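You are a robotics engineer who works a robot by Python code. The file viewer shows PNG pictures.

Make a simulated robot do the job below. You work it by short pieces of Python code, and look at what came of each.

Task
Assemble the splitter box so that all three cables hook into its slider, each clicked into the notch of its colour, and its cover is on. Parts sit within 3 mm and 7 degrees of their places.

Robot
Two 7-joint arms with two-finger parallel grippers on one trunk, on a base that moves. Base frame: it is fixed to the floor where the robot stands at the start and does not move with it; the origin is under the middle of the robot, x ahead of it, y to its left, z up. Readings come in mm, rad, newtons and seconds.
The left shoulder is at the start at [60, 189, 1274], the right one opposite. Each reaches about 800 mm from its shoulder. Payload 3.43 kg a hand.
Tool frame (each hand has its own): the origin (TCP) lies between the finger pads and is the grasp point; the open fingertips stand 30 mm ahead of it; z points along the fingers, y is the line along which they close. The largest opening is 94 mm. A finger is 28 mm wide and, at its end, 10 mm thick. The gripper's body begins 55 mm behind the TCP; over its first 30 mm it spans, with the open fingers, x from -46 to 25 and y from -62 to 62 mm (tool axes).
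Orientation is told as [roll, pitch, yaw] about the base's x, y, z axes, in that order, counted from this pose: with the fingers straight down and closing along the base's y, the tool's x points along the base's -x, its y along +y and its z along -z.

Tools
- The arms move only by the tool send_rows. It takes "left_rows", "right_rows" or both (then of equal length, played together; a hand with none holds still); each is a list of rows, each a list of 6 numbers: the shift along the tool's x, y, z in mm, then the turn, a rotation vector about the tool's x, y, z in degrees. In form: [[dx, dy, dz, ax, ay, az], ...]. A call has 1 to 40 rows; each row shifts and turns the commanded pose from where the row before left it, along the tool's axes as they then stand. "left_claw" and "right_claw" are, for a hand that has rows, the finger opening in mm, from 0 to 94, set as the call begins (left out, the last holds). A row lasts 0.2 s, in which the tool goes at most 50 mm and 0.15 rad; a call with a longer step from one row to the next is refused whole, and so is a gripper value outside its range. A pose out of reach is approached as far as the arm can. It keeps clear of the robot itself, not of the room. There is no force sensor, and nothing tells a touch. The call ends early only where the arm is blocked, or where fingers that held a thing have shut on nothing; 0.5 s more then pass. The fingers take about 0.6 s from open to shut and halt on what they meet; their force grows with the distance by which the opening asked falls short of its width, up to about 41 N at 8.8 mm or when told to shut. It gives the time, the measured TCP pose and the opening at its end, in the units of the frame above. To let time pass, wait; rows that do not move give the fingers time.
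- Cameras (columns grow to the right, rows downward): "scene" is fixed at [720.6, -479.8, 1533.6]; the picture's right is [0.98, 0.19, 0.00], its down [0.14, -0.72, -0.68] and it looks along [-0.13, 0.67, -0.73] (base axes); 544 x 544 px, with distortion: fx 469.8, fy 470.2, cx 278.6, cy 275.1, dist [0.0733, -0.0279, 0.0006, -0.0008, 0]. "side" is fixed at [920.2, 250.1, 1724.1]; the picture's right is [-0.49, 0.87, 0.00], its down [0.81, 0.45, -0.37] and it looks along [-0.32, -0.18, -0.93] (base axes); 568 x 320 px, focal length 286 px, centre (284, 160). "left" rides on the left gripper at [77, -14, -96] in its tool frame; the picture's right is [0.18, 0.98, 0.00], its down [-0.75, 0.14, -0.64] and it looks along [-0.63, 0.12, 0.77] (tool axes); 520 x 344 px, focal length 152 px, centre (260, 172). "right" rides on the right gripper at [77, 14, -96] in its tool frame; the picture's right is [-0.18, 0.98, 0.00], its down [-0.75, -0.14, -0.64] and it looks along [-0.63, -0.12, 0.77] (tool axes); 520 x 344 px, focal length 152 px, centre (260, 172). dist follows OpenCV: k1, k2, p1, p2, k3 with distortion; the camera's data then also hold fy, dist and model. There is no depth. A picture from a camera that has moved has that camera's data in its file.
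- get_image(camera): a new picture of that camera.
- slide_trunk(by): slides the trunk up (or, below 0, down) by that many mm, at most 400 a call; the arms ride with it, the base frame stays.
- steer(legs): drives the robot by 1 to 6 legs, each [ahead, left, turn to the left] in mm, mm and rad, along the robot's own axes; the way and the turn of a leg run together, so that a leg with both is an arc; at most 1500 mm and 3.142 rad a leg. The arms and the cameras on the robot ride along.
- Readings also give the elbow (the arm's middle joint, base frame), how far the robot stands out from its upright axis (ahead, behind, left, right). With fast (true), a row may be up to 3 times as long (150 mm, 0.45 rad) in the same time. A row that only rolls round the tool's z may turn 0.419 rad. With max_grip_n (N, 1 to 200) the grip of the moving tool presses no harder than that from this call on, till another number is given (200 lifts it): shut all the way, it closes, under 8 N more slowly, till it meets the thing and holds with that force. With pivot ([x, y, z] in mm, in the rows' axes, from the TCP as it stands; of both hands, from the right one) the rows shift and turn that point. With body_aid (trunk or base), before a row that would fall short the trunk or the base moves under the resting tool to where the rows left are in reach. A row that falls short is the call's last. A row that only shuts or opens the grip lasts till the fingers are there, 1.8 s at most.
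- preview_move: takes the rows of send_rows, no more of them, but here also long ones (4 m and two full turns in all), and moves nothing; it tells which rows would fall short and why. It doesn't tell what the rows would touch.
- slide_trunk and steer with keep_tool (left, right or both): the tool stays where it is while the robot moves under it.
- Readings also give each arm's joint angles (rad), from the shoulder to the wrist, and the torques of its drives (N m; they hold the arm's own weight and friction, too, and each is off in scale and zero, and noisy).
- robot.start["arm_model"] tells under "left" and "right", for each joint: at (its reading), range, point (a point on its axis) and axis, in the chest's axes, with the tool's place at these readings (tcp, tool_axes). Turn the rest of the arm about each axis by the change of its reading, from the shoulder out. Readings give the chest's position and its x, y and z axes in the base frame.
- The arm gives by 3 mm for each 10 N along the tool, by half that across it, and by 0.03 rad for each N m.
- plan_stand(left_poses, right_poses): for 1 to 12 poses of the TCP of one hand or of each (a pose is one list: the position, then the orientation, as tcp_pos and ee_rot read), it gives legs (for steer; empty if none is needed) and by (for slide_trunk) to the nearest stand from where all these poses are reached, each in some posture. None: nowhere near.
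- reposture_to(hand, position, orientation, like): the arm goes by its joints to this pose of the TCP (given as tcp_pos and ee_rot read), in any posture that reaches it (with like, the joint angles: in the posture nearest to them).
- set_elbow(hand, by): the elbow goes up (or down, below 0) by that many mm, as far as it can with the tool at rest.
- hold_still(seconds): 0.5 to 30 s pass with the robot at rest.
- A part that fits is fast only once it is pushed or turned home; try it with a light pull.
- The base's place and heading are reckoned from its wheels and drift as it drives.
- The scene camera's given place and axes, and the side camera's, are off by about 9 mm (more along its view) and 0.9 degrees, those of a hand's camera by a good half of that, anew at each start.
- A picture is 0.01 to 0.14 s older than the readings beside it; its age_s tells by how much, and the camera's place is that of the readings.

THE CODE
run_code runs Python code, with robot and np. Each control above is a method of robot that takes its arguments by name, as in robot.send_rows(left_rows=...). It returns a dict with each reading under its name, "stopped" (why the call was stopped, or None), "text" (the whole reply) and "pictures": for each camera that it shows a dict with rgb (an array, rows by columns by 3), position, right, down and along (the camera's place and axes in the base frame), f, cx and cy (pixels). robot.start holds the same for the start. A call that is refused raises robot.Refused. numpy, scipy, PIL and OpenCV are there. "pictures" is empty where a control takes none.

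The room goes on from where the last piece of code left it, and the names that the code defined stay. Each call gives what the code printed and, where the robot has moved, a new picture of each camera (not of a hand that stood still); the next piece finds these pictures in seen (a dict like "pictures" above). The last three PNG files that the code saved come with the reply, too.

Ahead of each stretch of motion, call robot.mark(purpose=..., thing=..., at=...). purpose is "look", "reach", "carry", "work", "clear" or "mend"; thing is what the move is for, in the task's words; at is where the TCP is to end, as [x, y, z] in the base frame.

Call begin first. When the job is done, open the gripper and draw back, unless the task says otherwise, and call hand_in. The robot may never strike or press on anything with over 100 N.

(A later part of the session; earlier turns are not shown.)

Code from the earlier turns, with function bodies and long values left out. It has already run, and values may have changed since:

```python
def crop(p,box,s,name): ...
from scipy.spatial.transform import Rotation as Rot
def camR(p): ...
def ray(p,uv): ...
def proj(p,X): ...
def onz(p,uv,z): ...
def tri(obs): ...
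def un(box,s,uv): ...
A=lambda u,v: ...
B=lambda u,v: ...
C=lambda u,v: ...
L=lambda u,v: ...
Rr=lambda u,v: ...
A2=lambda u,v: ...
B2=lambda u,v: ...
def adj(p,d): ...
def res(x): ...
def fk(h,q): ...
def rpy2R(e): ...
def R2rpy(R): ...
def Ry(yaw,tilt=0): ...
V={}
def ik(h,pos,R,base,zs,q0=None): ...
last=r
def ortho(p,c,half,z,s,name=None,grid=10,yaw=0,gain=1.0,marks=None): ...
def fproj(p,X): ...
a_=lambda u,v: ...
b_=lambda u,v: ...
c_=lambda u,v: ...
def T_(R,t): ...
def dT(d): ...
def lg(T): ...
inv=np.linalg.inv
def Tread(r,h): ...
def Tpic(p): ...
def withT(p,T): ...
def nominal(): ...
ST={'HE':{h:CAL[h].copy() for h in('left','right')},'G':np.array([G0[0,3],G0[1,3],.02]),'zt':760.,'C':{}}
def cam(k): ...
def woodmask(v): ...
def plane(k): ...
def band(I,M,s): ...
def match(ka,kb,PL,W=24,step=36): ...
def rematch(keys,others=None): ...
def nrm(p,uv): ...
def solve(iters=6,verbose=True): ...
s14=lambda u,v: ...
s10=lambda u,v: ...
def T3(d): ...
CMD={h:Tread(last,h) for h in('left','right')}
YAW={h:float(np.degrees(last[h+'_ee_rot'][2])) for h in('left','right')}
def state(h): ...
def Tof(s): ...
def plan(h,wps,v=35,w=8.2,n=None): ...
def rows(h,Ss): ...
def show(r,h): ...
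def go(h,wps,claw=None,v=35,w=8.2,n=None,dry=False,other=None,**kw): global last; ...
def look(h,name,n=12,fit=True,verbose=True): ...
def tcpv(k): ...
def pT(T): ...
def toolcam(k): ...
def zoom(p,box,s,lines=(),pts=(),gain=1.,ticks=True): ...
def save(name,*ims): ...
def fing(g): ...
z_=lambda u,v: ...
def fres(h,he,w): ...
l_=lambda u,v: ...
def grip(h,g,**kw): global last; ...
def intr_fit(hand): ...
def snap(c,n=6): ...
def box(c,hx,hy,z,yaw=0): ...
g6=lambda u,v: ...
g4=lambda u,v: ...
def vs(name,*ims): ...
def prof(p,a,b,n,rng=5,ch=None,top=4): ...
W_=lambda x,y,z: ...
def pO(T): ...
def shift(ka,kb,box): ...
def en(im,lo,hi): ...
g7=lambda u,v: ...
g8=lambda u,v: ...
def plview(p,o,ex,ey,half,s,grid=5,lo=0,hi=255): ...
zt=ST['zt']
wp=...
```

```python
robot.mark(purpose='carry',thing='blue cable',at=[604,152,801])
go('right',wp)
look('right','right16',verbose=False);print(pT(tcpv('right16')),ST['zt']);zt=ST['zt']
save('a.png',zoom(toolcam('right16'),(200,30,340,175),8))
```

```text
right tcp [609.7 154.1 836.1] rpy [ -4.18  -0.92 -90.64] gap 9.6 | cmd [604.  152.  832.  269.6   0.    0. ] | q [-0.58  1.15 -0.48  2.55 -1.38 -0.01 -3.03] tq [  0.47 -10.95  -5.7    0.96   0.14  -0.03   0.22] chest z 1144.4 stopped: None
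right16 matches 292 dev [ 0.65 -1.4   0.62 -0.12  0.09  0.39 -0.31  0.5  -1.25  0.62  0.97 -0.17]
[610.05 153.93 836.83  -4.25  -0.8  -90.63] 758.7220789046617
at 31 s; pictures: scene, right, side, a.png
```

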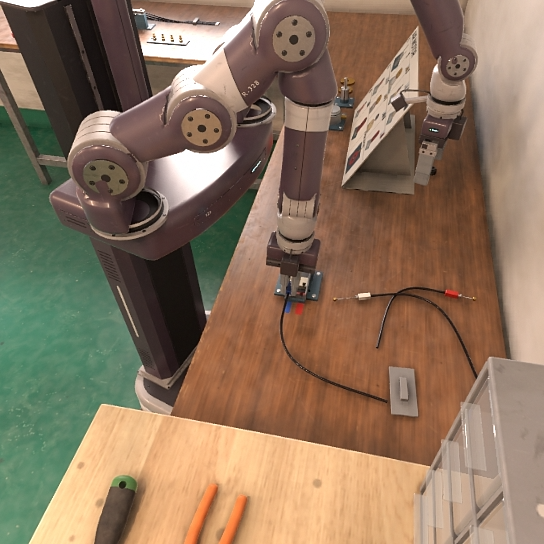

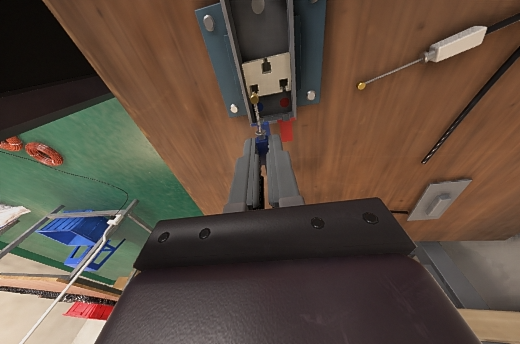

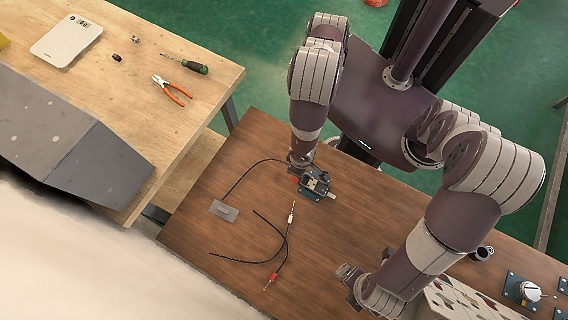

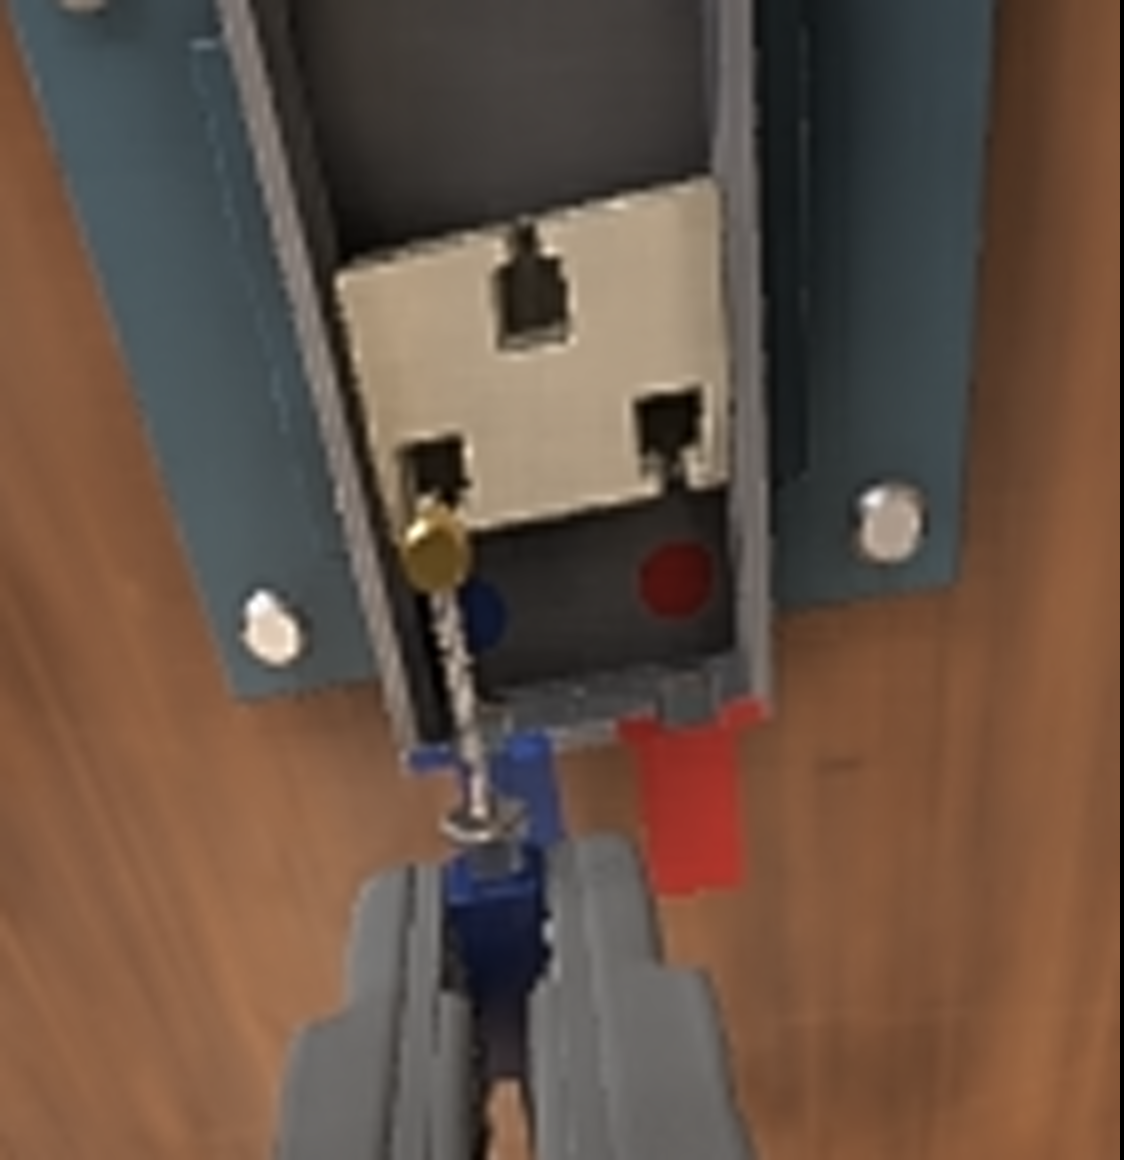

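```python
print(last['text'])
def chest(r): return T_(np.array(r['chest axes']).T,r['chest position'])
qa=np.array(last['right_joint angles']);Tc=chest(last);print(Tc)
t,R_,_=fk('right',qa);print(Tc@np.r_[t,1],T_(np.array(last['chest axes']),last['chest position'])@np.r_[t,1])
bs=(last['chest position'][0],last['chest position'][1],-0.2936)
for zs in(1144.4,1184.5):
    qb,e=ik('right',(604,152,840),Ry(269.6),bs,zs,[-.6,.5,.75,1.9,-1.75,0,-2.65]);print(zs,qb,e)
    for u in np.linspace(0,1,6):
        t,R_,_=fk('right',qa+(qb-qa)*u);Rb=Rot.from_euler('z',bs[2]).as_matrix();print('  ',pT(T_(Rb@R_,Rb@t+[bs[0],bs[1],1144.4+(zs-1144.4)*u])))
sc=snap('scene',3);sd_=snap('side',3)
save('a.png',zoom(V['scene0'],(350,350,440,430),7),zoom(sc,(350,350,440,430),7))
print(shift('right15','right16',(247,92,263,110)))
```

```text
clock: 30.6
left_tcp_pos: [860.9, 436.1, 965.2]
left_ee_rot: [-0.001, 0.004, -0.294]
left_finger_gap: 93.5
left_joint angles: [0.29, 0.754, -0.215, 2.012, 0.002, 0.59, -0.29]
left_joint torques: [0.53, -12.4, -6.69, -3.41, -0.12, 0.1, 0.25]
left_elbow: [680.9, 437.1, 1374.6]
right_tcp_pos: [609.7, 154.1, 836.1]
right_ee_rot: [-0.073, -0.016, -1.582]
right_finger_gap: 9.6
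right_joint angles: [-0.583, 1.145, -0.483, 2.553, -1.382, -0.007, -3.03]
right_joint torques: [0.47, -10.95, -5.7, 0.96, 0.14, -0.03, 0.22]
right_elbow: [607.4, 151.8, 1313.3]
right joints allow a turn about the tool's z of: [6.283, -0.349]
trunk travel left (down, up): [-717.0, 273.0]
robot x, y, heading: [347.1, 273.2, -0.291]
stands out: [495.0, 261.0, 366.0, 279.0]
chest position: [351.5, 273.8, 1144.4]
chest axes: [[0.9572, -0.2894, -0.0017], [0.2894, 0.9572, -0.001], [0.0019, 0.0005, 1.0]]
[[   0.96    0.29    0.    351.5 ]
 [  -0.29    0.96    0.    273.8 ]
 [  -0.     -0.      1.   1144.4 ]
 [   0.      0.      0.      1.  ]]
[609.94 153.55 837.48   1.  ] [634.19 317.63 838.44   1.  ]
1144.4 [-0.59  0.45  0.74  1.96 -1.75 -0.   -2.65] 1.0872301255697633e-06
   [610.52 153.7  837.92  -3.96  -0.83 -90.62]
   [616.61 155.59 843.77  -3.19  -0.67 -90.58]
   [618.81 156.32 847.06  -2.41  -0.51 -90.53]
   [617.29 155.93 847.6   -1.62  -0.34 -90.49]
   [612.27 154.46 845.28  -0.81  -0.17 -90.45]
   [604.  152.  840.    0.    0.  -90.4]
1184.5 [-0.59  0.44  1.    1.7  -1.75 -0.   -2.66] 2.6012005927144312e-05
   [610.52 153.7  837.92  -3.96  -0.83 -90.62]
   [620.62 156.79 845.18  -3.19  -0.67 -90.58]
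   [624.94 158.17 848.79  -2.41  -0.51 -90.53]
   [623.51 157.81 848.95  -1.62  -0.34 -90.49]
   [616.44 155.73 845.9   -0.81  -0.17 -90.45]
   [604.  152.  840.   -0.   -0.  -90.4]
Traceback (most recent call last):
  File "code37", line 13, in <module>
    print(shift('right15','right16',(247,92,263,110)))
          ~~~~~^^^^^^^^^^^^^^^^^^^^^^^^^^^^^^^^^^^^^^
  File "code25", line 9, in shift
    cc,Wm=cv2.findTransformECC(np.ascontiguousarray(f(ka)[y0:y1,x0:x1]),f(kb),Wm,cv2.MOTION_TRANSLATION,(3,100,1e-5),None,1);return round(cc,2),Wm[:,2]-[x0,y0]
          ~~~~~~~~~~~~~~~~~~~~^^^^^^^^^^^^^^^^^^^^^^^^^^^^^^^^^^^^^^^^^^^^^^^^^^^^^^^^^^^^^^^^^^^^^^^^^^^^^^^^^^^^^^^^^^^^^^
cv2.error: OpenCV(4.12.0) /io/opencv/modules/video/src/ecc.cpp:589: error: (-7:Iterations do not converge) The algorithm stopped before its convergence. The correlation is going to be minimized. Images may be uncorrelated or non-overlapped in function 'findTransformECC'
at 31 s; pictures: a.png
```

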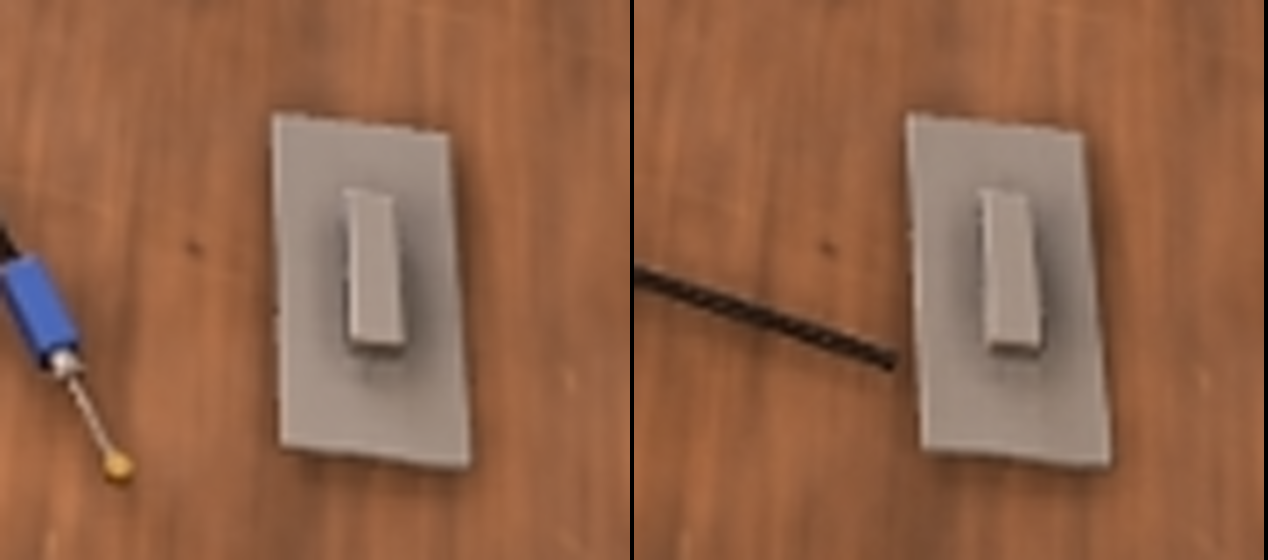

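```python
robot.mark(purpose='mend',thing='blue cable',at=[604,152,836])
r=robot.reposture_to(hand='right',position=[604,152,836],orientation=[0,0,float(np.radians(-90.4))],like=[-0.59,0.45,0.8,1.89,-1.75,0,-2.65]);last=r
CMD['right']=Tof([604,152,836,269.6,0,0]);YAW['right']=269.6
show(r,'right');print(r['text'])
look('right','right17',verbose=False);print(pT(tcpv('right17')),ST['zt']);zt=ST['zt']
save('a.png',zoom(toolcam('right15'),(235,80,290,170),10),zoom(toolcam('right17'),(235,80,290,170),10))
```

```text
right tcp [610.3 153.6 838. ] rpy [ -3.67  -0.52 -90.3 ] gap 9.6 | cmd [604.  152.  836.  269.6   0.    0. ] | q [-0.58  1.11 -0.48  2.58 -1.39 -0.01 -3.03] tq [  0.04 -10.44  -5.36   0.34   0.07  -0.06   0.2 ] chest z 1137.5 stopped: None
clock: 32.9
left_tcp_pos: [860.9, 436.0, 965.3]
left_ee_rot: [-0.001, 0.002, -0.294]
left_finger_gap: 93.5
left_joint angles: [0.29, 0.735, -0.215, 2.011, 0.002, 0.613, -0.29]
left_joint torques: [0.2, -12.35, -6.32, -3.53, -0.15, 0.02, 0.22]
left_elbow: [676.0, 436.6, 1375.2]
right_tcp_pos: [610.3, 153.6, 838.0]
right_ee_rot: [-0.064, -0.009, -1.576]
right_finger_gap: 9.6
right_joint angles: [-0.585, 1.108, -0.483, 2.578, -1.386, -0.007, -3.03]
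right_joint torques: [0.04, -10.44, -5.36, 0.34, 0.07, -0.06, 0.2]
right_elbow: [607.2, 152.0, 1317.0]
trunk travel left (down, up): [-708.0, 282.0]
robot x, y, heading: [347.1, 273.2, -0.291]
stands out: [495.0, 261.0, 366.0, 279.0]
chest position: [350.1, 274.0, 1137.5]
chest axes: [[0.9572, -0.2894, -0.0017], [0.2894, 0.9572, -0.001], [0.0019, 0.0004, 1.0]]
right17 matches 355 dev [ 0.73 -1.42 -0.71 -0.31  0.68 -0.13  1.   -1.92 -0.32 -0.49 -0.37  0.07]
[609.16 154.21 838.26  -3.61  -0.56 -90.3 ] 758.7613904695155
at 33 s; pictures: scene, side, a.png
```

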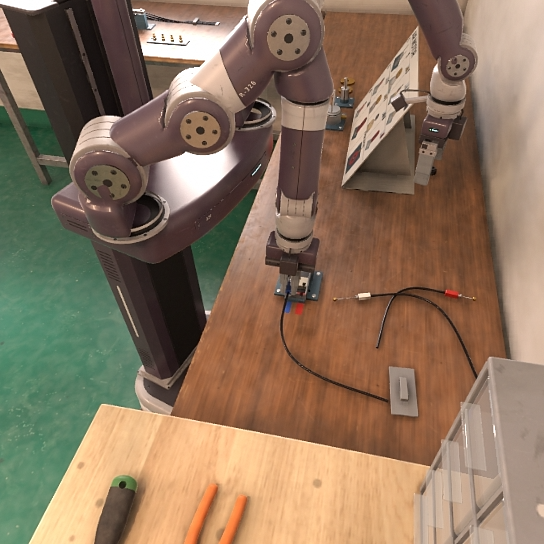

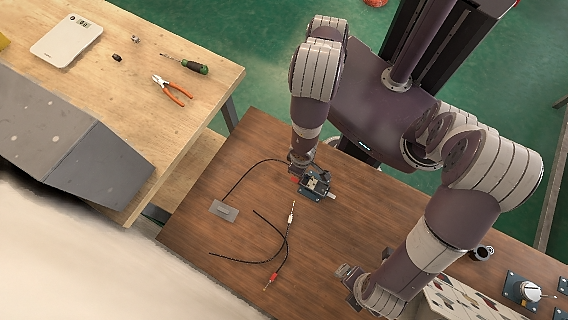

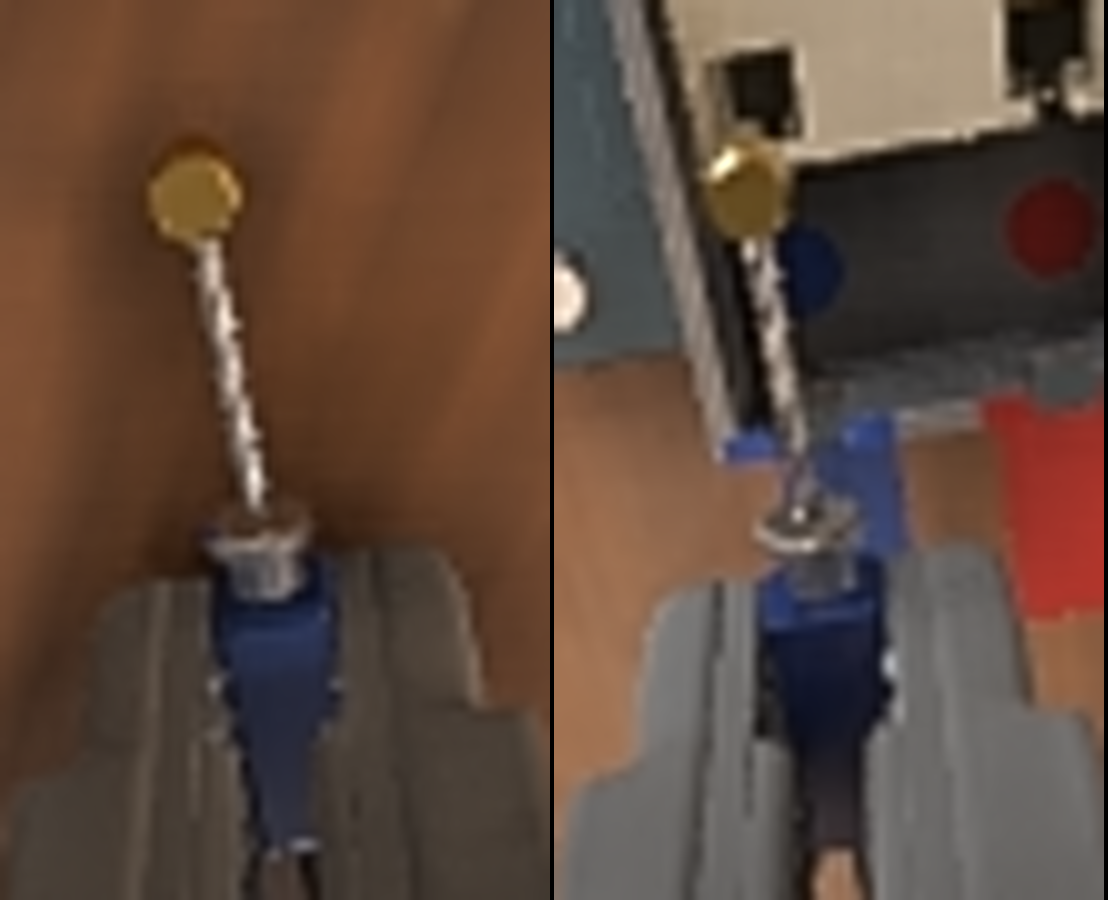

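```python
sc=snap('scene',3);sd_=snap('side',3)
print('LED',tri([(cam('scene0'),(258,167)),(cam('side0'),(364,148))]))
qa=np.array(last['right_joint angles']);Tc=chest(last);t,R_,pts=fk('right',qa);print([(Tc@np.r_[p,1])[:3] for p in pts])
def pv(h,wps,**k):
    Ss=plan(h,wps,**k);r=robot.preview_move(**{h+'_rows':rows(h,Ss)});print(len(Ss),r['text'],{a:b for a,b in r.items() if a not in('text','pictures')});return Ss
for z in(800,760,700): pv('right',[(604,152,z,269.6)],v=10)
for top in[(604,152,930),(604,152,950),(590,148,955),(580,145,965)]:
    print(top);pv('right',[(*top,269.6),(604,152,830,269.6),(604,152,700,269.6)],v=15)
```

```text
LED (array([520.2 , 301.04, 993.34]), [2.4734362128393963, 2.473436212839352])
[array([ 350.72,   75.54, 1037.99]), array([ 350.71,   75.63, 1137.99]), array([ 486.81,  116.37, 1208.84]), array([ 602.72,  151.17, 1317.18]), array([ 630.8 ,  159.57, 1228.67]), array([ 619.94,  156.26, 1045.09]), array([615.73, 155.56, 975.22])]
5 right hand would fall short: row 2, 3, 4, 5 (row 2: joint 3, 4, 7 at its end (1 is at the shoulder); short by 11.0 mm and 0.0 rad; another posture of the arm reaches the last pose; with body_aid the robot looks for a place from which the rows are in reach) {'stopped': None, 'right hand would fall short': 'row 2, 3, 4, 5 (row 2: joint 3, 4, 7 at its end (1 is at the shoulder); short by 11.0 mm and 0.0 rad; another posture of the arm reaches the last pose; with body_aid the robot looks for a place from which the rows are in reach)'}
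9 right hand would fall short: row 2, 3, 4, 5, 6, 7, 8, 9 (row 2: joint 3, 4, 7 at its end (1 is at the shoulder); short by 11.0 mm and 0.0 rad; another posture of the arm reaches the last pose; with body_aid the robot looks for a place from which the rows are in reach) {'stopped': None, 'right hand would fall short': 'row 2, 3, 4, 5, 6, 7, 8, 9 (row 2: joint 3, 4, 7 at its end (1 is at the shoulder); short by 11.0 mm and 0.0 rad; another posture of the arm reaches the last pose; with body_aid the robot looks for a place from which the rows are in reach)'}
15 right hand would fall short: row 2, 3, 4, 5, 6, 7, 8, 9, 10, 11, 12, 13, 14, 15 (row 2: joint 3, 4, 7 at its end (1 is at the shoulder); short by 11.0 mm and 0.0 rad; another posture of the arm reaches the last pose; with body_aid the robot looks for a place from which the rows are in reach) {'stopped': None, 'right hand would fall short': 'row 2, 3, 4, 5, 6, 7, 8, 9, 10, 11, 12, 13, 14, 15 (row 2: joint 3, 4, 7 at its end (1 is at the shoulder); short by 11.0 mm and 0.0 rad; another posture of the arm reaches the last pose; with body_aid the robot looks for a place from which the rows are in reach)'}
(604, 152, 930)
23 right hand would fall short: row 2, 4, 5, 6, 7 (row 2: the arm can't take that pose from this posture; short by 15.0 mm and 0.0 rad; another posture of the arm reaches the last pose; with body_aid the robot looks for a place from which the rows are in reach) {'stopped': None, 'right hand would fall short': "row 2, 4, 5, 6, 7 (row 2: the arm can't take that pose from this posture; short by 15.0 mm and 0.0 rad; another posture of the arm reaches the last pose; with body_aid the robot looks for a place from which the rows are in reach)"}
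(604, 152, 950)
26 right hand would fall short: row 2, 4, 5, 6, 7, 8 (row 2: the arm can't take that pose from this posture; short by 14.0 mm and 0.0 rad; another posture of the arm reaches the last pose; with body_aid the robot looks for a place from which the rows are in reach) {'stopped': None, 'right hand would fall short': "row 2, 4, 5, 6, 7, 8 (row 2: the arm can't take that pose from this posture; short by 14.0 mm and 0.0 rad; another posture of the arm reaches the last pose; with body_aid the robot looks for a place from which the rows are in reach)"}
(590, 148, 955)
27 right hand would fall short: row 2, 4, 6, 8 (row 2: the arm can't take that pose from this posture; short by 14.0 mm and 0.0 rad; another posture of the arm reaches the last pose; with body_aid the robot looks for a place from which the rows are in reach) {'stopped': None, 'right hand would fall short': "row 2, 4, 6, 8 (row 2: the arm can't take that pose from this posture; short by 14.0 mm and 0.0 rad; another posture of the arm reaches the last pose; with body_aid the robot looks for a place from which the rows are in reach)"}
(580, 145, 965)
28 right hand would fall short: row 2, 3, 6, 8, 9 (row 2: the arm can't take that pose from this posture; short by 13.0 mm and 0.0 rad; another posture of the arm reaches the last pose; with body_aid the robot looks for a place from which the rows are in reach) {'stopped': None, 'right hand would fall short': "row 2, 3, 6, 8, 9 (row 2: the arm can't take that pose from this posture; short by 13.0 mm and 0.0 rad; another posture of the arm reaches the last pose; with body_aid the robot looks for a place from which the rows are in reach)"}
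at 33 s; pictures: scene, side
```

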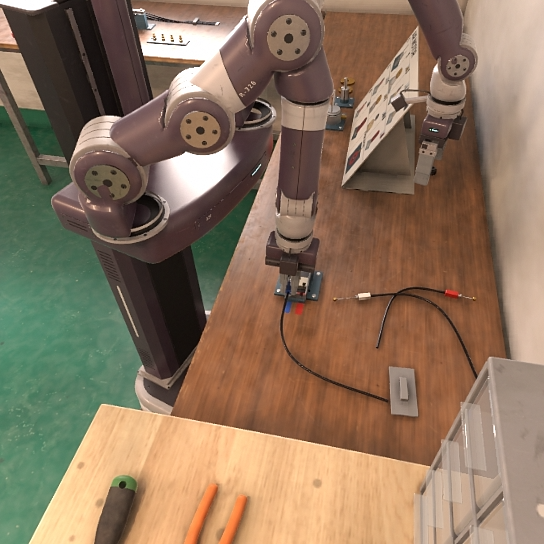

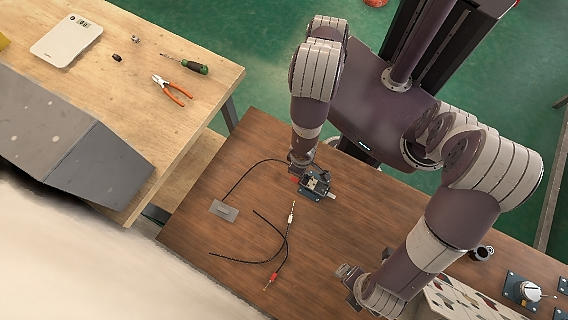

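```python
def pv(h,wps,**k):
    Ss=plan(h,wps,**k);r=robot.preview_move(**{h+'_rows':rows(h,Ss)});print(len(Ss),r['text'][:190]);return Ss
for top in[(604,152,845),(604,152,855),(604,152,865),(604,152,880),(596,150,855),(596,150,870),(612,154,860)]:
    print(top);pv('right',[(*top,269.6),(604,152,830,269.6),(604,152,760,269.6)],v=6)
```

```text
(604, 152, 845)
17 every row is in reach
(604, 152, 855)
20 right hand would fall short: row 3 (row 3: the arm can't take that pose from this posture; short by 7.0 mm and 0.0 rad; another posture of the arm reaches the last pose; with body_aid the ro
(604, 152, 865)
24 right hand would fall short: row 3 (row 3: the arm can't take that pose from this posture; short by 6.0 mm and 0.0 rad; another posture of the arm reaches the last pose; with body_aid the ro
(604, 152, 880)
29 right hand would fall short: row 3, 7 (row 3: the arm can't take that pose from this posture; short by 6.0 mm and 0.0 rad; another posture of the arm reaches the last pose; with body_aid the
(596, 150, 855)
21 every row is in reach
(596, 150, 870)
26 right hand would fall short: row 4 (row 4: the arm can't take that pose from this posture; short by 7.0 mm and 0.0 rad; another posture of the arm reaches the last pose; with body_aid the ro
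(612, 154, 860)
23 right hand would fall short: row 2, 5 (row 2: the arm can't take that pose from this posture; short by 4.0 mm and 0.0 rad; another posture of the arm reaches the last pose; with body_aid the
at 33 s; pictures: scene, side
```

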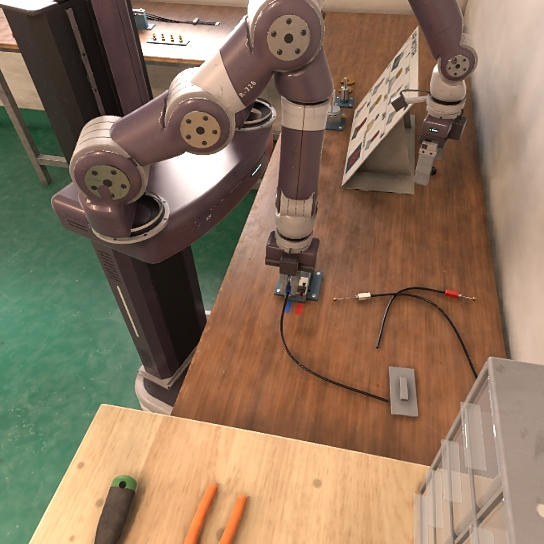

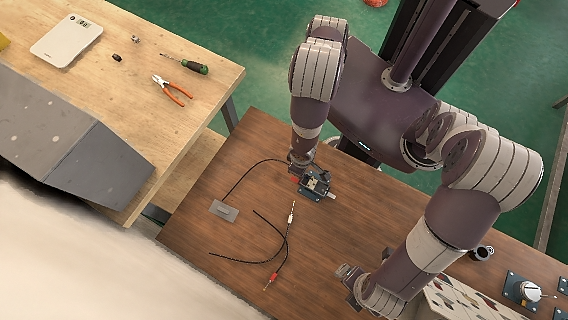

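```python
robot.mark(purpose='mend',thing='blue cable',at=[585,146,955])
r=go('right',[(585,146,955,269.6)],v=25);print(r['text'])
```

```text
right tcp [606.9 153.4 848.3] rpy [ -3.38  -0.52 -90.36] gap 9.6 | cmd [585.  146.  955.  269.6   0.    0. ] | q [-0.58  0.98 -0.3   2.52 -1.41 -0.01 -3.01] tq [ 0.02 -9.68 -5.97  0.94  0.04 -0.07  0.16] chest z 1137.5 stopped: None
clock: 33.8
left_tcp_pos: [860.9, 436.0, 965.2]
left_ee_rot: [-0.001, 0.002, -0.294]
left_finger_gap: 93.5
left_joint angles: [0.29, 0.735, -0.215, 2.011, 0.002, 0.611, -0.29]
left_joint torques: [0.03, -12.25, -6.5, -3.34, -0.12, 0.09, 0.25]
left_elbow: [676.0, 436.6, 1375.2]
right_tcp_pos: [606.9, 153.4, 848.3]
right_ee_rot: [-0.059, -0.009, -1.577]
right_finger_gap: 9.6
right_joint angles: [-0.585, 0.984, -0.304, 2.519, -1.405, -0.007, -3.011]
right_joint torques: [0.02, -9.68, -5.97, 0.94, 0.04, -0.07, 0.16]
right_elbow: [598.1, 149.3, 1327.0]
right hand out of reach, approached as far as the arm can: row 2 (row 2: the arm can't take that pose from this posture; short by 25.0 mm and 0.0 rad)
right joints allow a turn about the tool's z of: [6.283, -1.222]
trunk travel left (down, up): [-708.0, 282.0]
robot x, y, heading: [347.1, 273.2, -0.291]
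stands out: [495.0, 261.0, 366.0, 279.0]
chest position: [350.2, 274.0, 1137.5]
chest axes: [[0.9572, -0.2894, -0.0018], [0.2894, 0.9572, -0.001], [0.002, 0.0005, 1.0]]
at 34 s; pictures: scene, right, side
```

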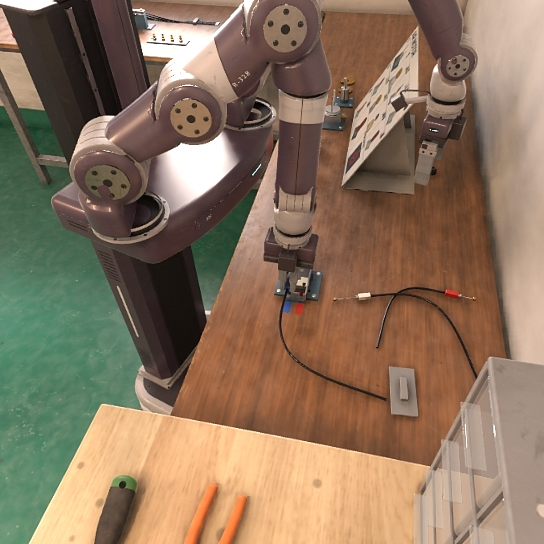

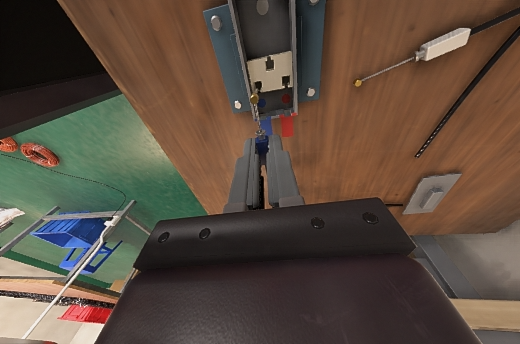

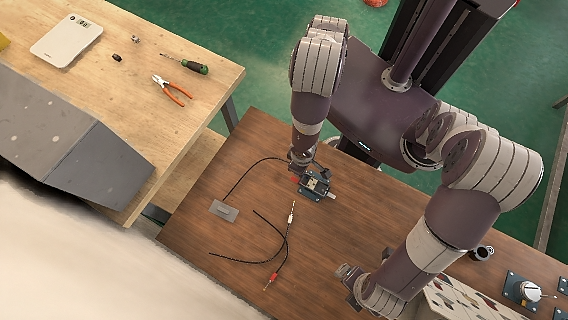

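```python
CMD['right']=Tread(last,'right');YAW['right']=269.6;print(state('right'))
qa=np.array(last['right_joint angles']);Tc=chest(last)
def fkw(h,q):
    t,R_,_=fk(h,q);return Tc@T_(R_,t)
print(pT(fkw('right',qa)))
for q in [(0.88,-0.25,2.54),(0.80,-0.2,2.542),(0.70,-0.1,2.542),(0.60,0.0,2.542),(0.52,0.2,2.422),(0.48,0.5,2.162)]:
    qq=qa.copy();qq[1:4]=q;qq[5]=0;print(q,pT(fkw('right',qq)))
s=state('right')
wp=[(605,152.5,868,269.6,s[4]*.5,s[5]*.5),(601,151,886,269.6),(577,144,905,269.6),(580,145,885,269.6),(604,152,836,269.6)]
Ss=pv('right',wp+[(604,152,770,269.6)],v=9);print(Ss)
```

```text
[606.9  153.4  848.3  269.63   3.38  -0.52]
[605.64 153.43 850.68  -3.21  -0.58 -90.28]
(0.88, -0.25, 2.54) [604.62 151.65 870.56  -1.57  -0.49 -90.28]
(0.8, -0.2, 2.542) [606.12 152.1  884.39  -0.04  -0.02 -90.29]
(0.7, -0.1, 2.542) [595.   148.77 895.22  -0.04  -0.02 -90.29]
(0.6, 0.0, 2.542) [582.9  145.14 904.82  -0.04  -0.02 -90.29]
(0.52, 0.2, 2.422) [584.55 145.64 896.61  -0.04  -0.02 -90.29]
(0.48, 0.5, 2.162) [598.73 149.88 862.8   -0.04  -0.02 -90.29]
25 every row is in reach
[[606.67 153.26 852.71 269.62   3.02  -0.46]
 [605.83 152.86 861.5  269.6    2.27  -0.35]
 [604.68 152.37 870.25 269.6    1.47  -0.22]
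 [603.13 151.77 878.93 269.6    0.49  -0.07]
 [600.36 150.79 887.23 269.6    0.     0.  ]
 [594.46 149.   893.51 269.6    0.     0.  ]
 [587.54 147.   898.62 269.6    0.     0.  ]
 [580.25 144.92 903.17 269.6    0.     0.  ]
 [577.62 144.21 900.05 269.6    0.     0.  ]
 [578.87 144.63 891.31 269.6    0.     0.  ]
 [580.61 145.19 882.67 269.6    0.     0.  ]
 [584.09 146.24 874.64 269.6    0.     0.  ]
 [588.71 147.59 867.23 269.6    0.     0.  ]
 [593.69 149.04 860.07 269.6    0.     0.  ]
 [598.47 150.41 852.77 269.6    0.     0.  ]
 [602.31 151.52 844.9  269.6    0.     0.  ]
 [604.   152.   836.29 269.6    0.     0.  ]
 [604.   152.   827.45 269.6    0.     0.  ]
 [604.   152.   818.61 269.6    0.     0.  ]
 [604.   152.   809.77 269.6    0.     0.  ]
 [604.   152.   800.93 269.6    0.     0.  ]
 [604.   152.   792.1  269.6    0.     0.  ]
 [604.   152.   783.26 269.6    0.     0.  ]
 [604.   152.   774.42 269.6    0.     0.  ]
 [604.   152.   770.   269.6    0.     0.  ]]
at 34 s; pictures: scene, side
```

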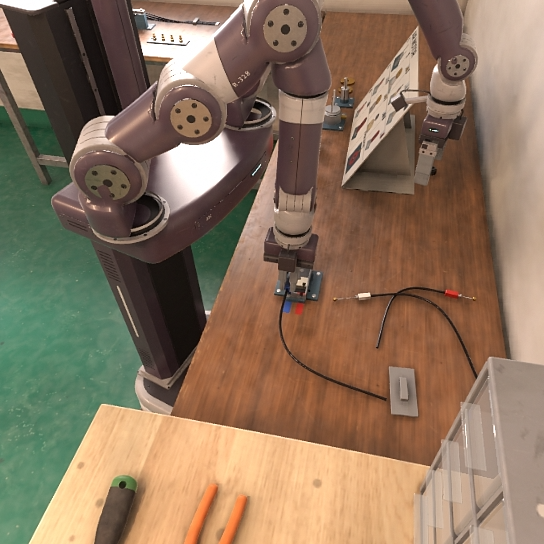

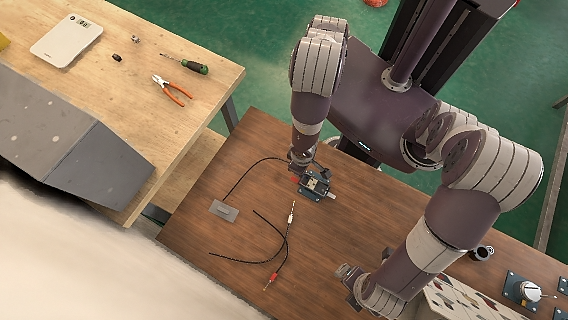

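```python
robot.mark(purpose='mend',thing='blue cable',at=[604,152,836])
r=go('right',wp,v=9);print(r['text'])
look('right','right18',verbose=False);print(pT(tcpv('right18')),ST['zt']);zt=ST['zt']
save('a.png',*[ortho(cam(k),(617.3,192),(25,32),zt+20,11,grid=5,gain=1.2) for k in['right16','right18']])
vs('b.png',*[ortho(cam(k),(617.3,168.5),(25,8),zt+24,22,grid=5,gain=1.2) for k in['right16','right18','right7']])
```

```text
right tcp [603.7 151.3 835.3] rpy [ -0.11   0.23 -90.3 ] gap 9.6 | cmd [604.  152.  836.  269.6   0.    0. ] | q [-0.58  0.45  0.71  1.98 -1.41 -0.   -3.  ] tq [-0.04 -8.95 -7.4   0.47  0.06 -0.03  0.16] chest z 1137.6 stopped: None
clock: 37.8
left_tcp_pos: [860.8, 436.0, 965.3]
left_ee_rot: [-0.001, 0.002, -0.294]
left_finger_gap: 93.5
left_joint angles: [0.29, 0.735, -0.215, 2.011, 0.002, 0.611, -0.29]
left_joint torques: [0.0, -12.2, -6.43, -3.35, -0.11, 0.09, 0.21]
left_elbow: [676.0, 436.6, 1375.2]
right_tcp_pos: [603.7, 151.3, 835.3]
right_ee_rot: [-0.002, 0.004, -1.576]
right_finger_gap: 9.6
right_joint angles: [-0.583, 0.445, 0.712, 1.984, -1.414, -0.003, -3.004]
right_joint torques: [-0.04, -8.95, -7.4, 0.47, 0.06, -0.03, 0.16]
right_elbow: [570.4, 139.4, 1313.6]
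right joints allow a turn about the tool's z of: [6.283, -1.396]
trunk travel left (down, up): [-708.0, 282.0]
robot x, y, heading: [347.1, 273.2, -0.291]
stands out: [495.0, 261.0, 366.0, 279.0]
chest position: [349.9, 274.0, 1137.6]
chest axes: [[0.9572, -0.2894, -0.0016], [0.2894, 0.9572, -0.0009], [0.0018, 0.0004, 1.0]]
right18 matches 410 dev [ 1.63 -0.77  1.01 -0.15 -0.58 -0.69 -0.08 -0.2  -0.91  0.16  0.11 -0.32]
[603.58 151.25 835.85  -0.13   0.24 -90.26] 758.7497616391125
at 38 s; pictures: scene, right, side, a.png, b.png
```

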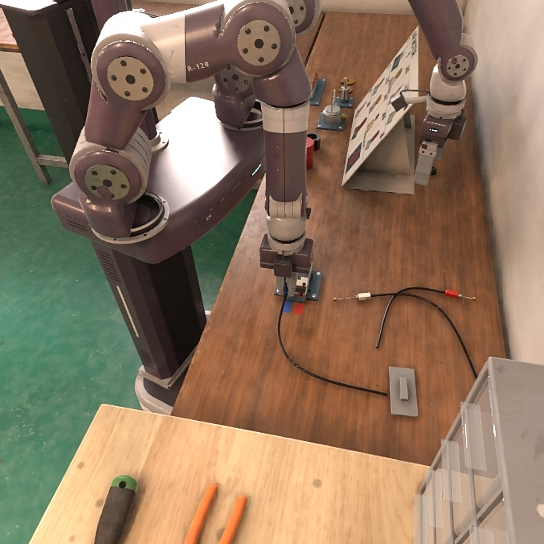

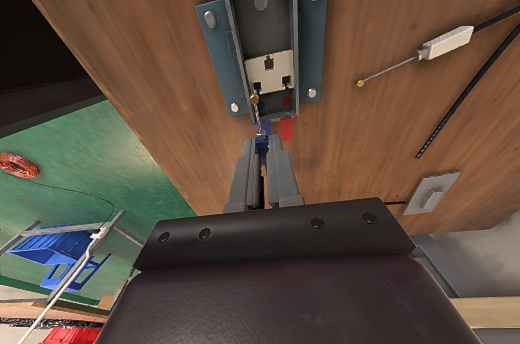

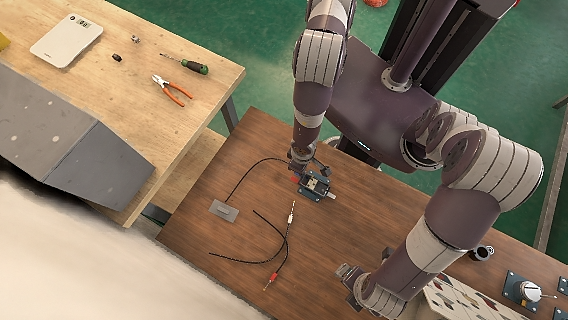

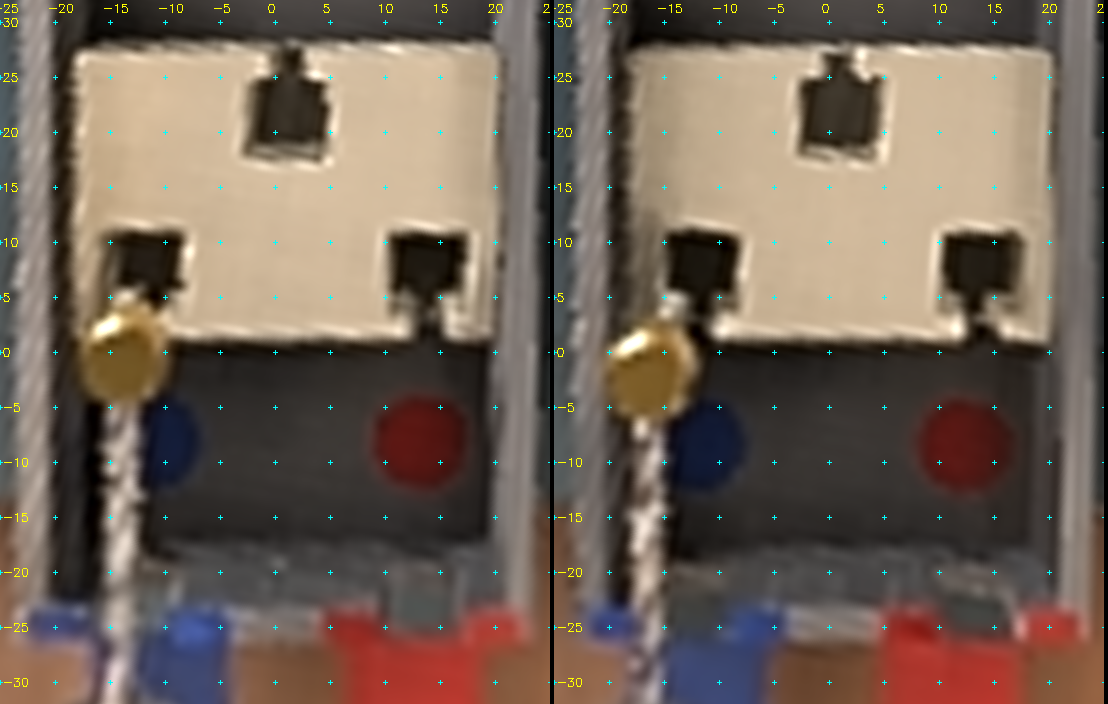

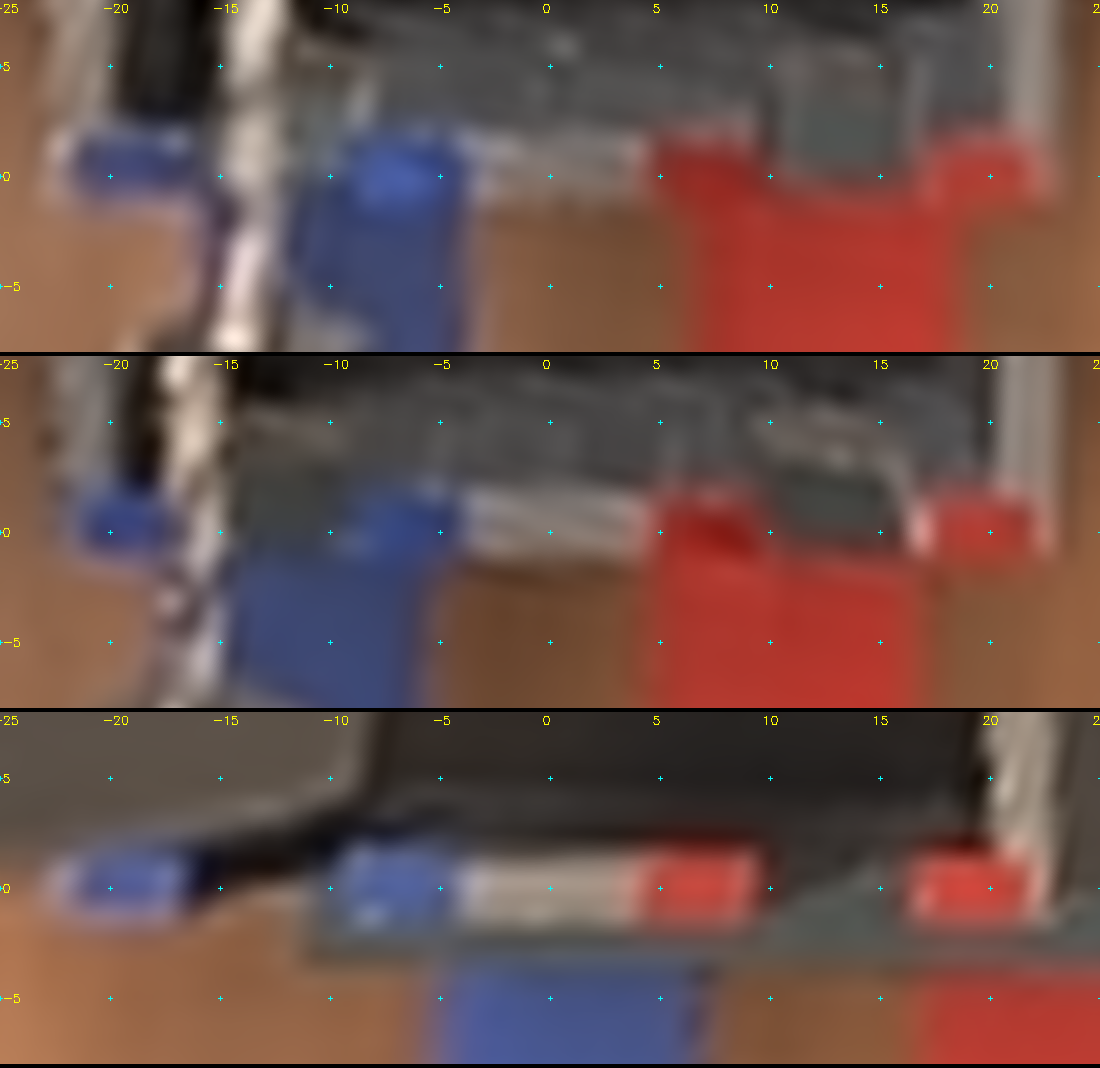

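```python
def Wp(c,yaw,x,y,z): return np.array([c[0],c[1],0])+Rot.from_euler('z',yaw,degrees=True).apply([x,y,z])
def incam(k,X): return inv(ST['C'][k])@np.r_[X,1]
BL={'nip':incam('right15',Wp((771,-48),120,-31.2,1.35,zt+5.5)),'neck':incam('right15',Wp((771,-48),120,-0.7,1.15,zt+5.5))}
def where(k,D):
    o={n:(ST['C'][k]@x)[:3]-[0,0,ST['zt']] for n,x in D.items()};print(k,o);return o
w=where('right18',BL)
tn=np.array([604.65,168.85]);tp=np.array([605.3,199.3])
def corr(w,tn,tp):
    a=lambda d:np.degrees(np.arctan2(d[1],d[0]))
    print('neck err',tn-w['neck'][:2],'nip err',tp-w['nip'][:2],'dyaw',a(tp-tn)-a(w['nip']-w['neck']))
corr(w,tn,tp)
def cabmodel(k,D,L=25):
    n=(ST['C'][k]@D['nip'])[:3];c=(ST['C'][k]@D['neck'])[:3];ex=(n-c)/np.linalg.norm(n-c);ey=np.cross([0,0,1],ex);ey/=np.linalg.norm(ey);ez=np.cross(ex,ey);t=np.linspace(0,2*np.pi,25)[:,None]
    return [n+3*(np.cos(t)*ex+np.sin(t)*ey)+3.1*ez,[n-3*ex,c+4*ex],c+2.5*ex+4.5*(np.cos(t)*ey+np.sin(t)*ez),[c-2.5*ex+5*a*ey+5.5*b*ez for a,b in[(1,1),(1,-1),(-1,-1),(-1,1),(1,1)]]]
save('a.png',zoom(cam('right18'),(235,80,290,160),13,cabmodel('right18',BL)))
```

```text
right18 {'nip': array([603.9 , 198.1 ,  50.51]), 'neck': array([603.65, 167.6 ,  50.38])}
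neck err [1.   1.25] nip err [1.4 1.2] dyaw -0.7398435731044799
at 38 s; pictures: a.png
```

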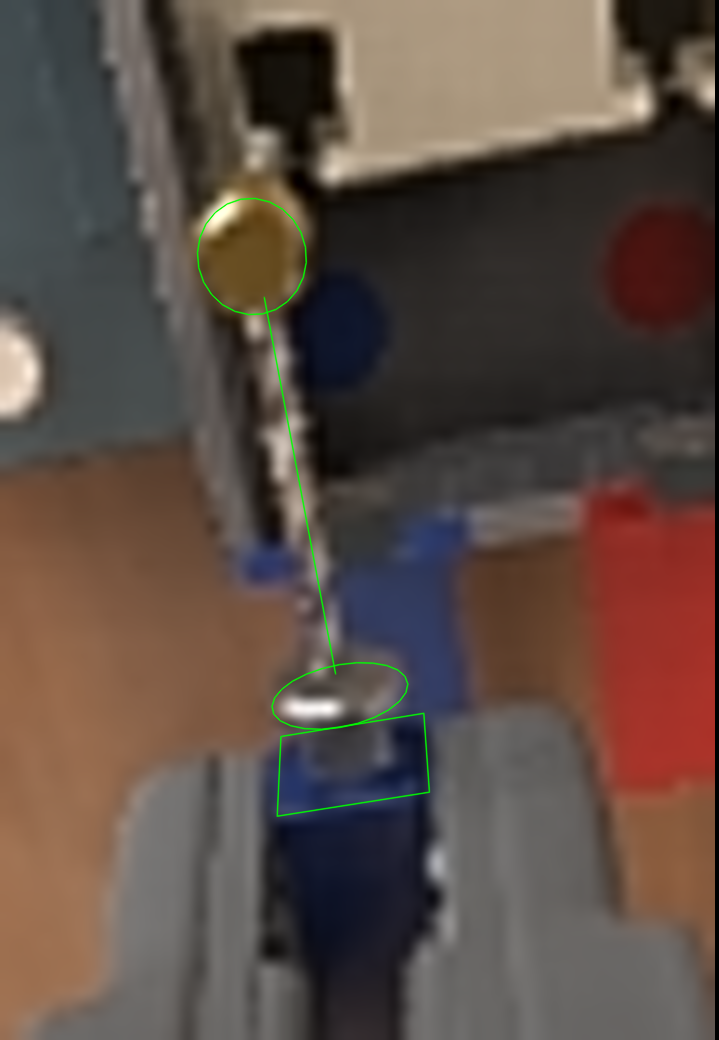

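```python
def nudge(k,D,n,d): D[n]=D[n]+inv(ST['C'][k])@np.r_[d,0]
nudge('right18',BL,'neck',[-.3,0,0]);nudge('right18',BL,'nip',[-.2,0,0])
def rel(h,dx,dy,dz,dyaw=0,**k):
    s=state(h);return go(h,[(s[0]+dx,s[1]+dy,s[2]+dz,s[3]+dyaw,s[4],s[5])],**k)
robot.mark(purpose='carry',thing='blue cable',at=[605,153,801])
rel('right',1.15,1.25,-21,-.5,n=4)
look('right','right19',verbose=False);zt=ST['zt'];corr(where('right19',BL),tn,tp)
def housemodel(tn,tp):
    zt=ST['zt'];return [box(tp,3.8,3.8,zt+20),box(tn,3.5,1.5,zt+24)]
save('a.png',zoom(cam('right19'),(235,80,290,160),12,cabmodel('right19',BL)+housemodel(tn,tp)),zoom(cam('right19'),(235,80,290,160),12))
```

```text
right tcp [604.2 151.1 814.8] rpy [ -0.29   0.06 -90.76] gap 9.6 | cmd [605.15 153.25 815.   269.1    0.     0.  ] | q [-0.58  0.44  0.84  1.86 -1.41 -0.   -3.  ] tq [-0.19 -9.31 -7.38 -0.08  0.12 -0.01  0.21] chest z 1137.5 stopped: None
right19 matches 409 dev [ 1.57 -1.13  2.66  0.07  0.29  0.24  0.87  0.28 -1.28  0.13  1.06  0.14]
right19 {'nip': array([604.86, 198.43,  30.15]), 'neck': array([604.23, 167.94,  30.06])}
neck err [0.42 0.91] nip err [0.44 0.87] dyaw -0.04162416456405538
at 39 s; pictures: scene, right, side, a.png
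```

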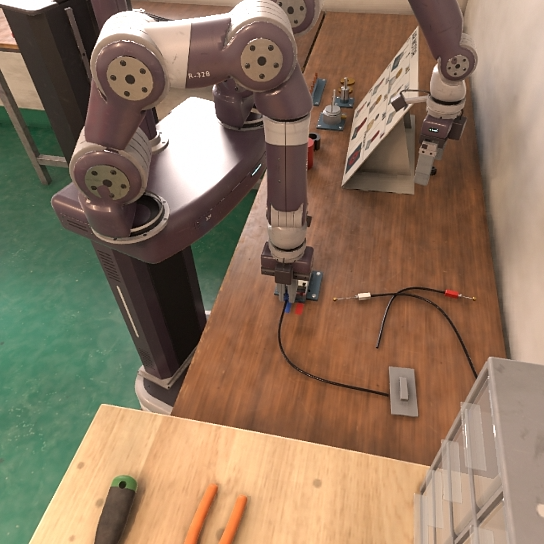

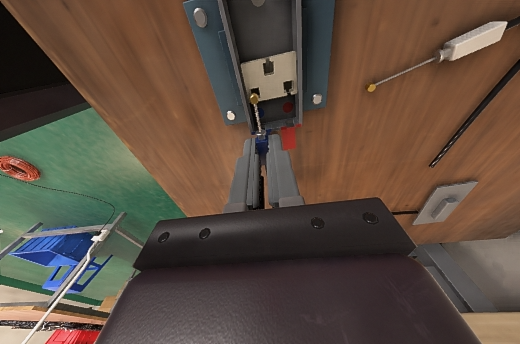

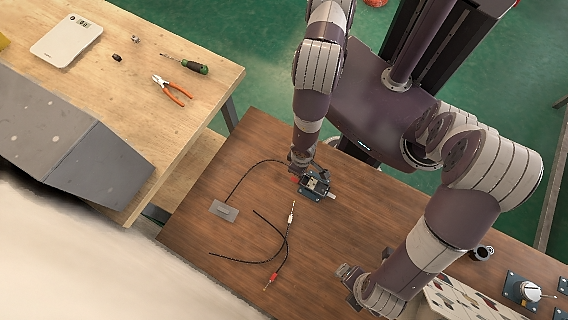

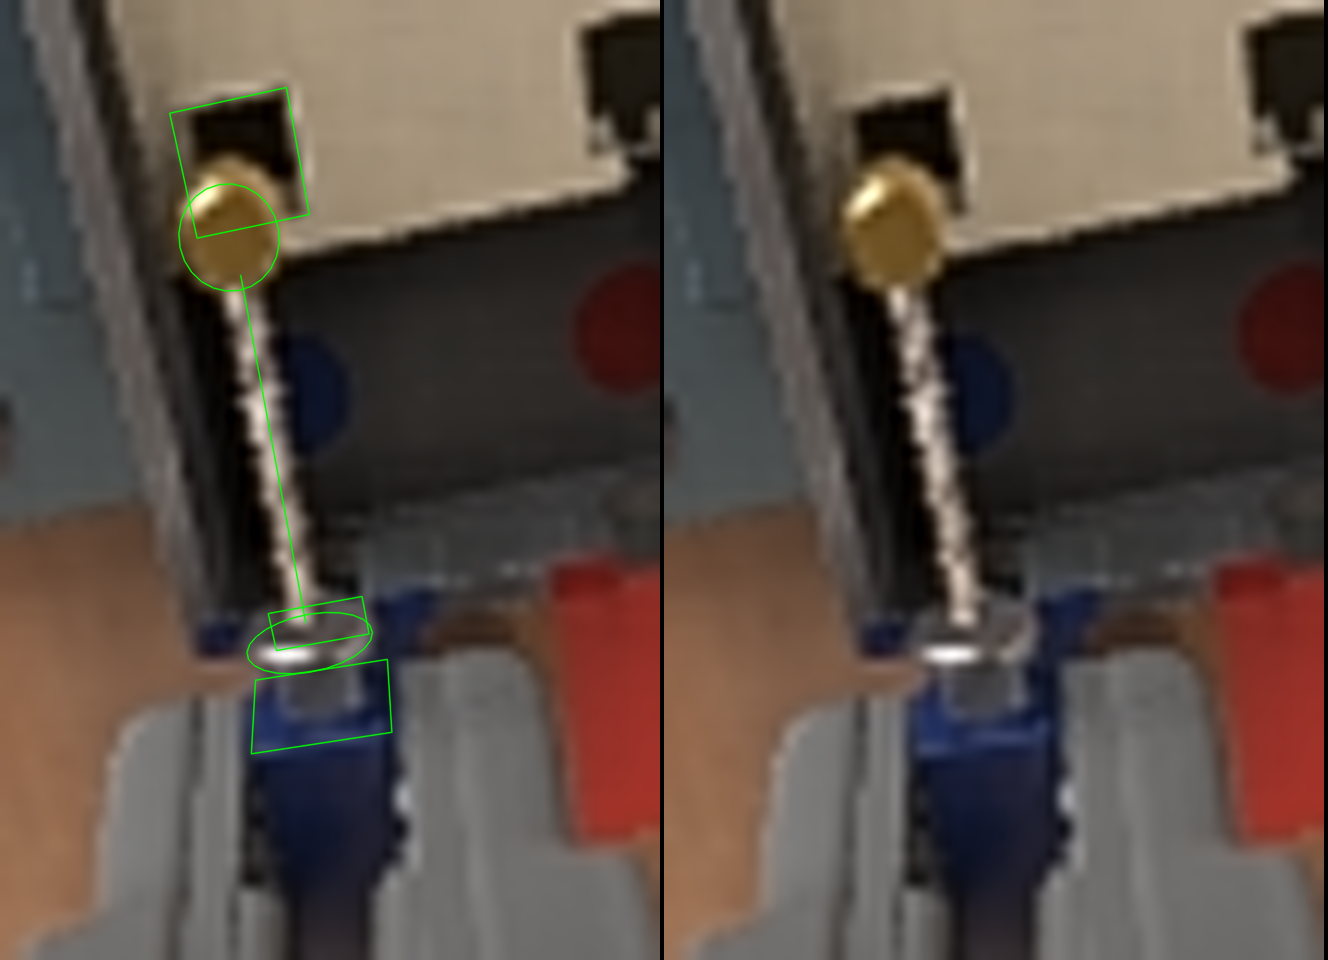

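```python
def steps(h,ds,**kw):
    global last
    s=state(h);Ss=[s+np.r_[d,np.zeros(6-len(d))] for d in ds]
    r=robot.send_rows(**{h+'_rows':rows(h,Ss)},**kw);last=r;CMD[h]=Tof(Ss[-1]);YAW[h]=Ss[-1][3];show(r,h)
    if r['stopped'] or 'reach' in r['text']: print(r['text'])
    return r
steps('right',[(.45,.8,-1),(.45,.8,-3.5),(.45,.8,-6.2)])
look('right','right20',verbose=False);zt=ST['zt'];corr(where('right20',BL),tn,tp)
save('a.png',zoom(cam('right20'),(235,80,290,160),12,cabmodel('right20',BL)+housemodel(tn,tp)),zoom(cam('right20'),(235,80,290,160),12))
```

```text
right tcp [605.8 152.5 810.1] rpy [ -0.17   0.06 -90.76] gap 9.6 | cmd [605.6  154.05 808.8  269.1    0.     0.  ] | q [-0.59  0.45  0.87  1.83 -1.41 -0.   -2.99] tq [-0.29 -8.93 -7.36  0.13  0.1  -0.16  0.14] chest z 1137.5 stopped: None
right20 matches 421 dev [ 1.2  -1.38  1.94  0.61 -0.09 -0.12  1.17 -1.05  0.12  0.86  0.86  0.19]
right20 {'nip': array([605.69, 200.02,  24.54]), 'neck': array([605.05, 169.52,  24.46])}
neck err [-0.4  -0.67] nip err [-0.39 -0.72] dyaw -0.03406686590331276
at 40 s; pictures: scene, right, side, a.png
```

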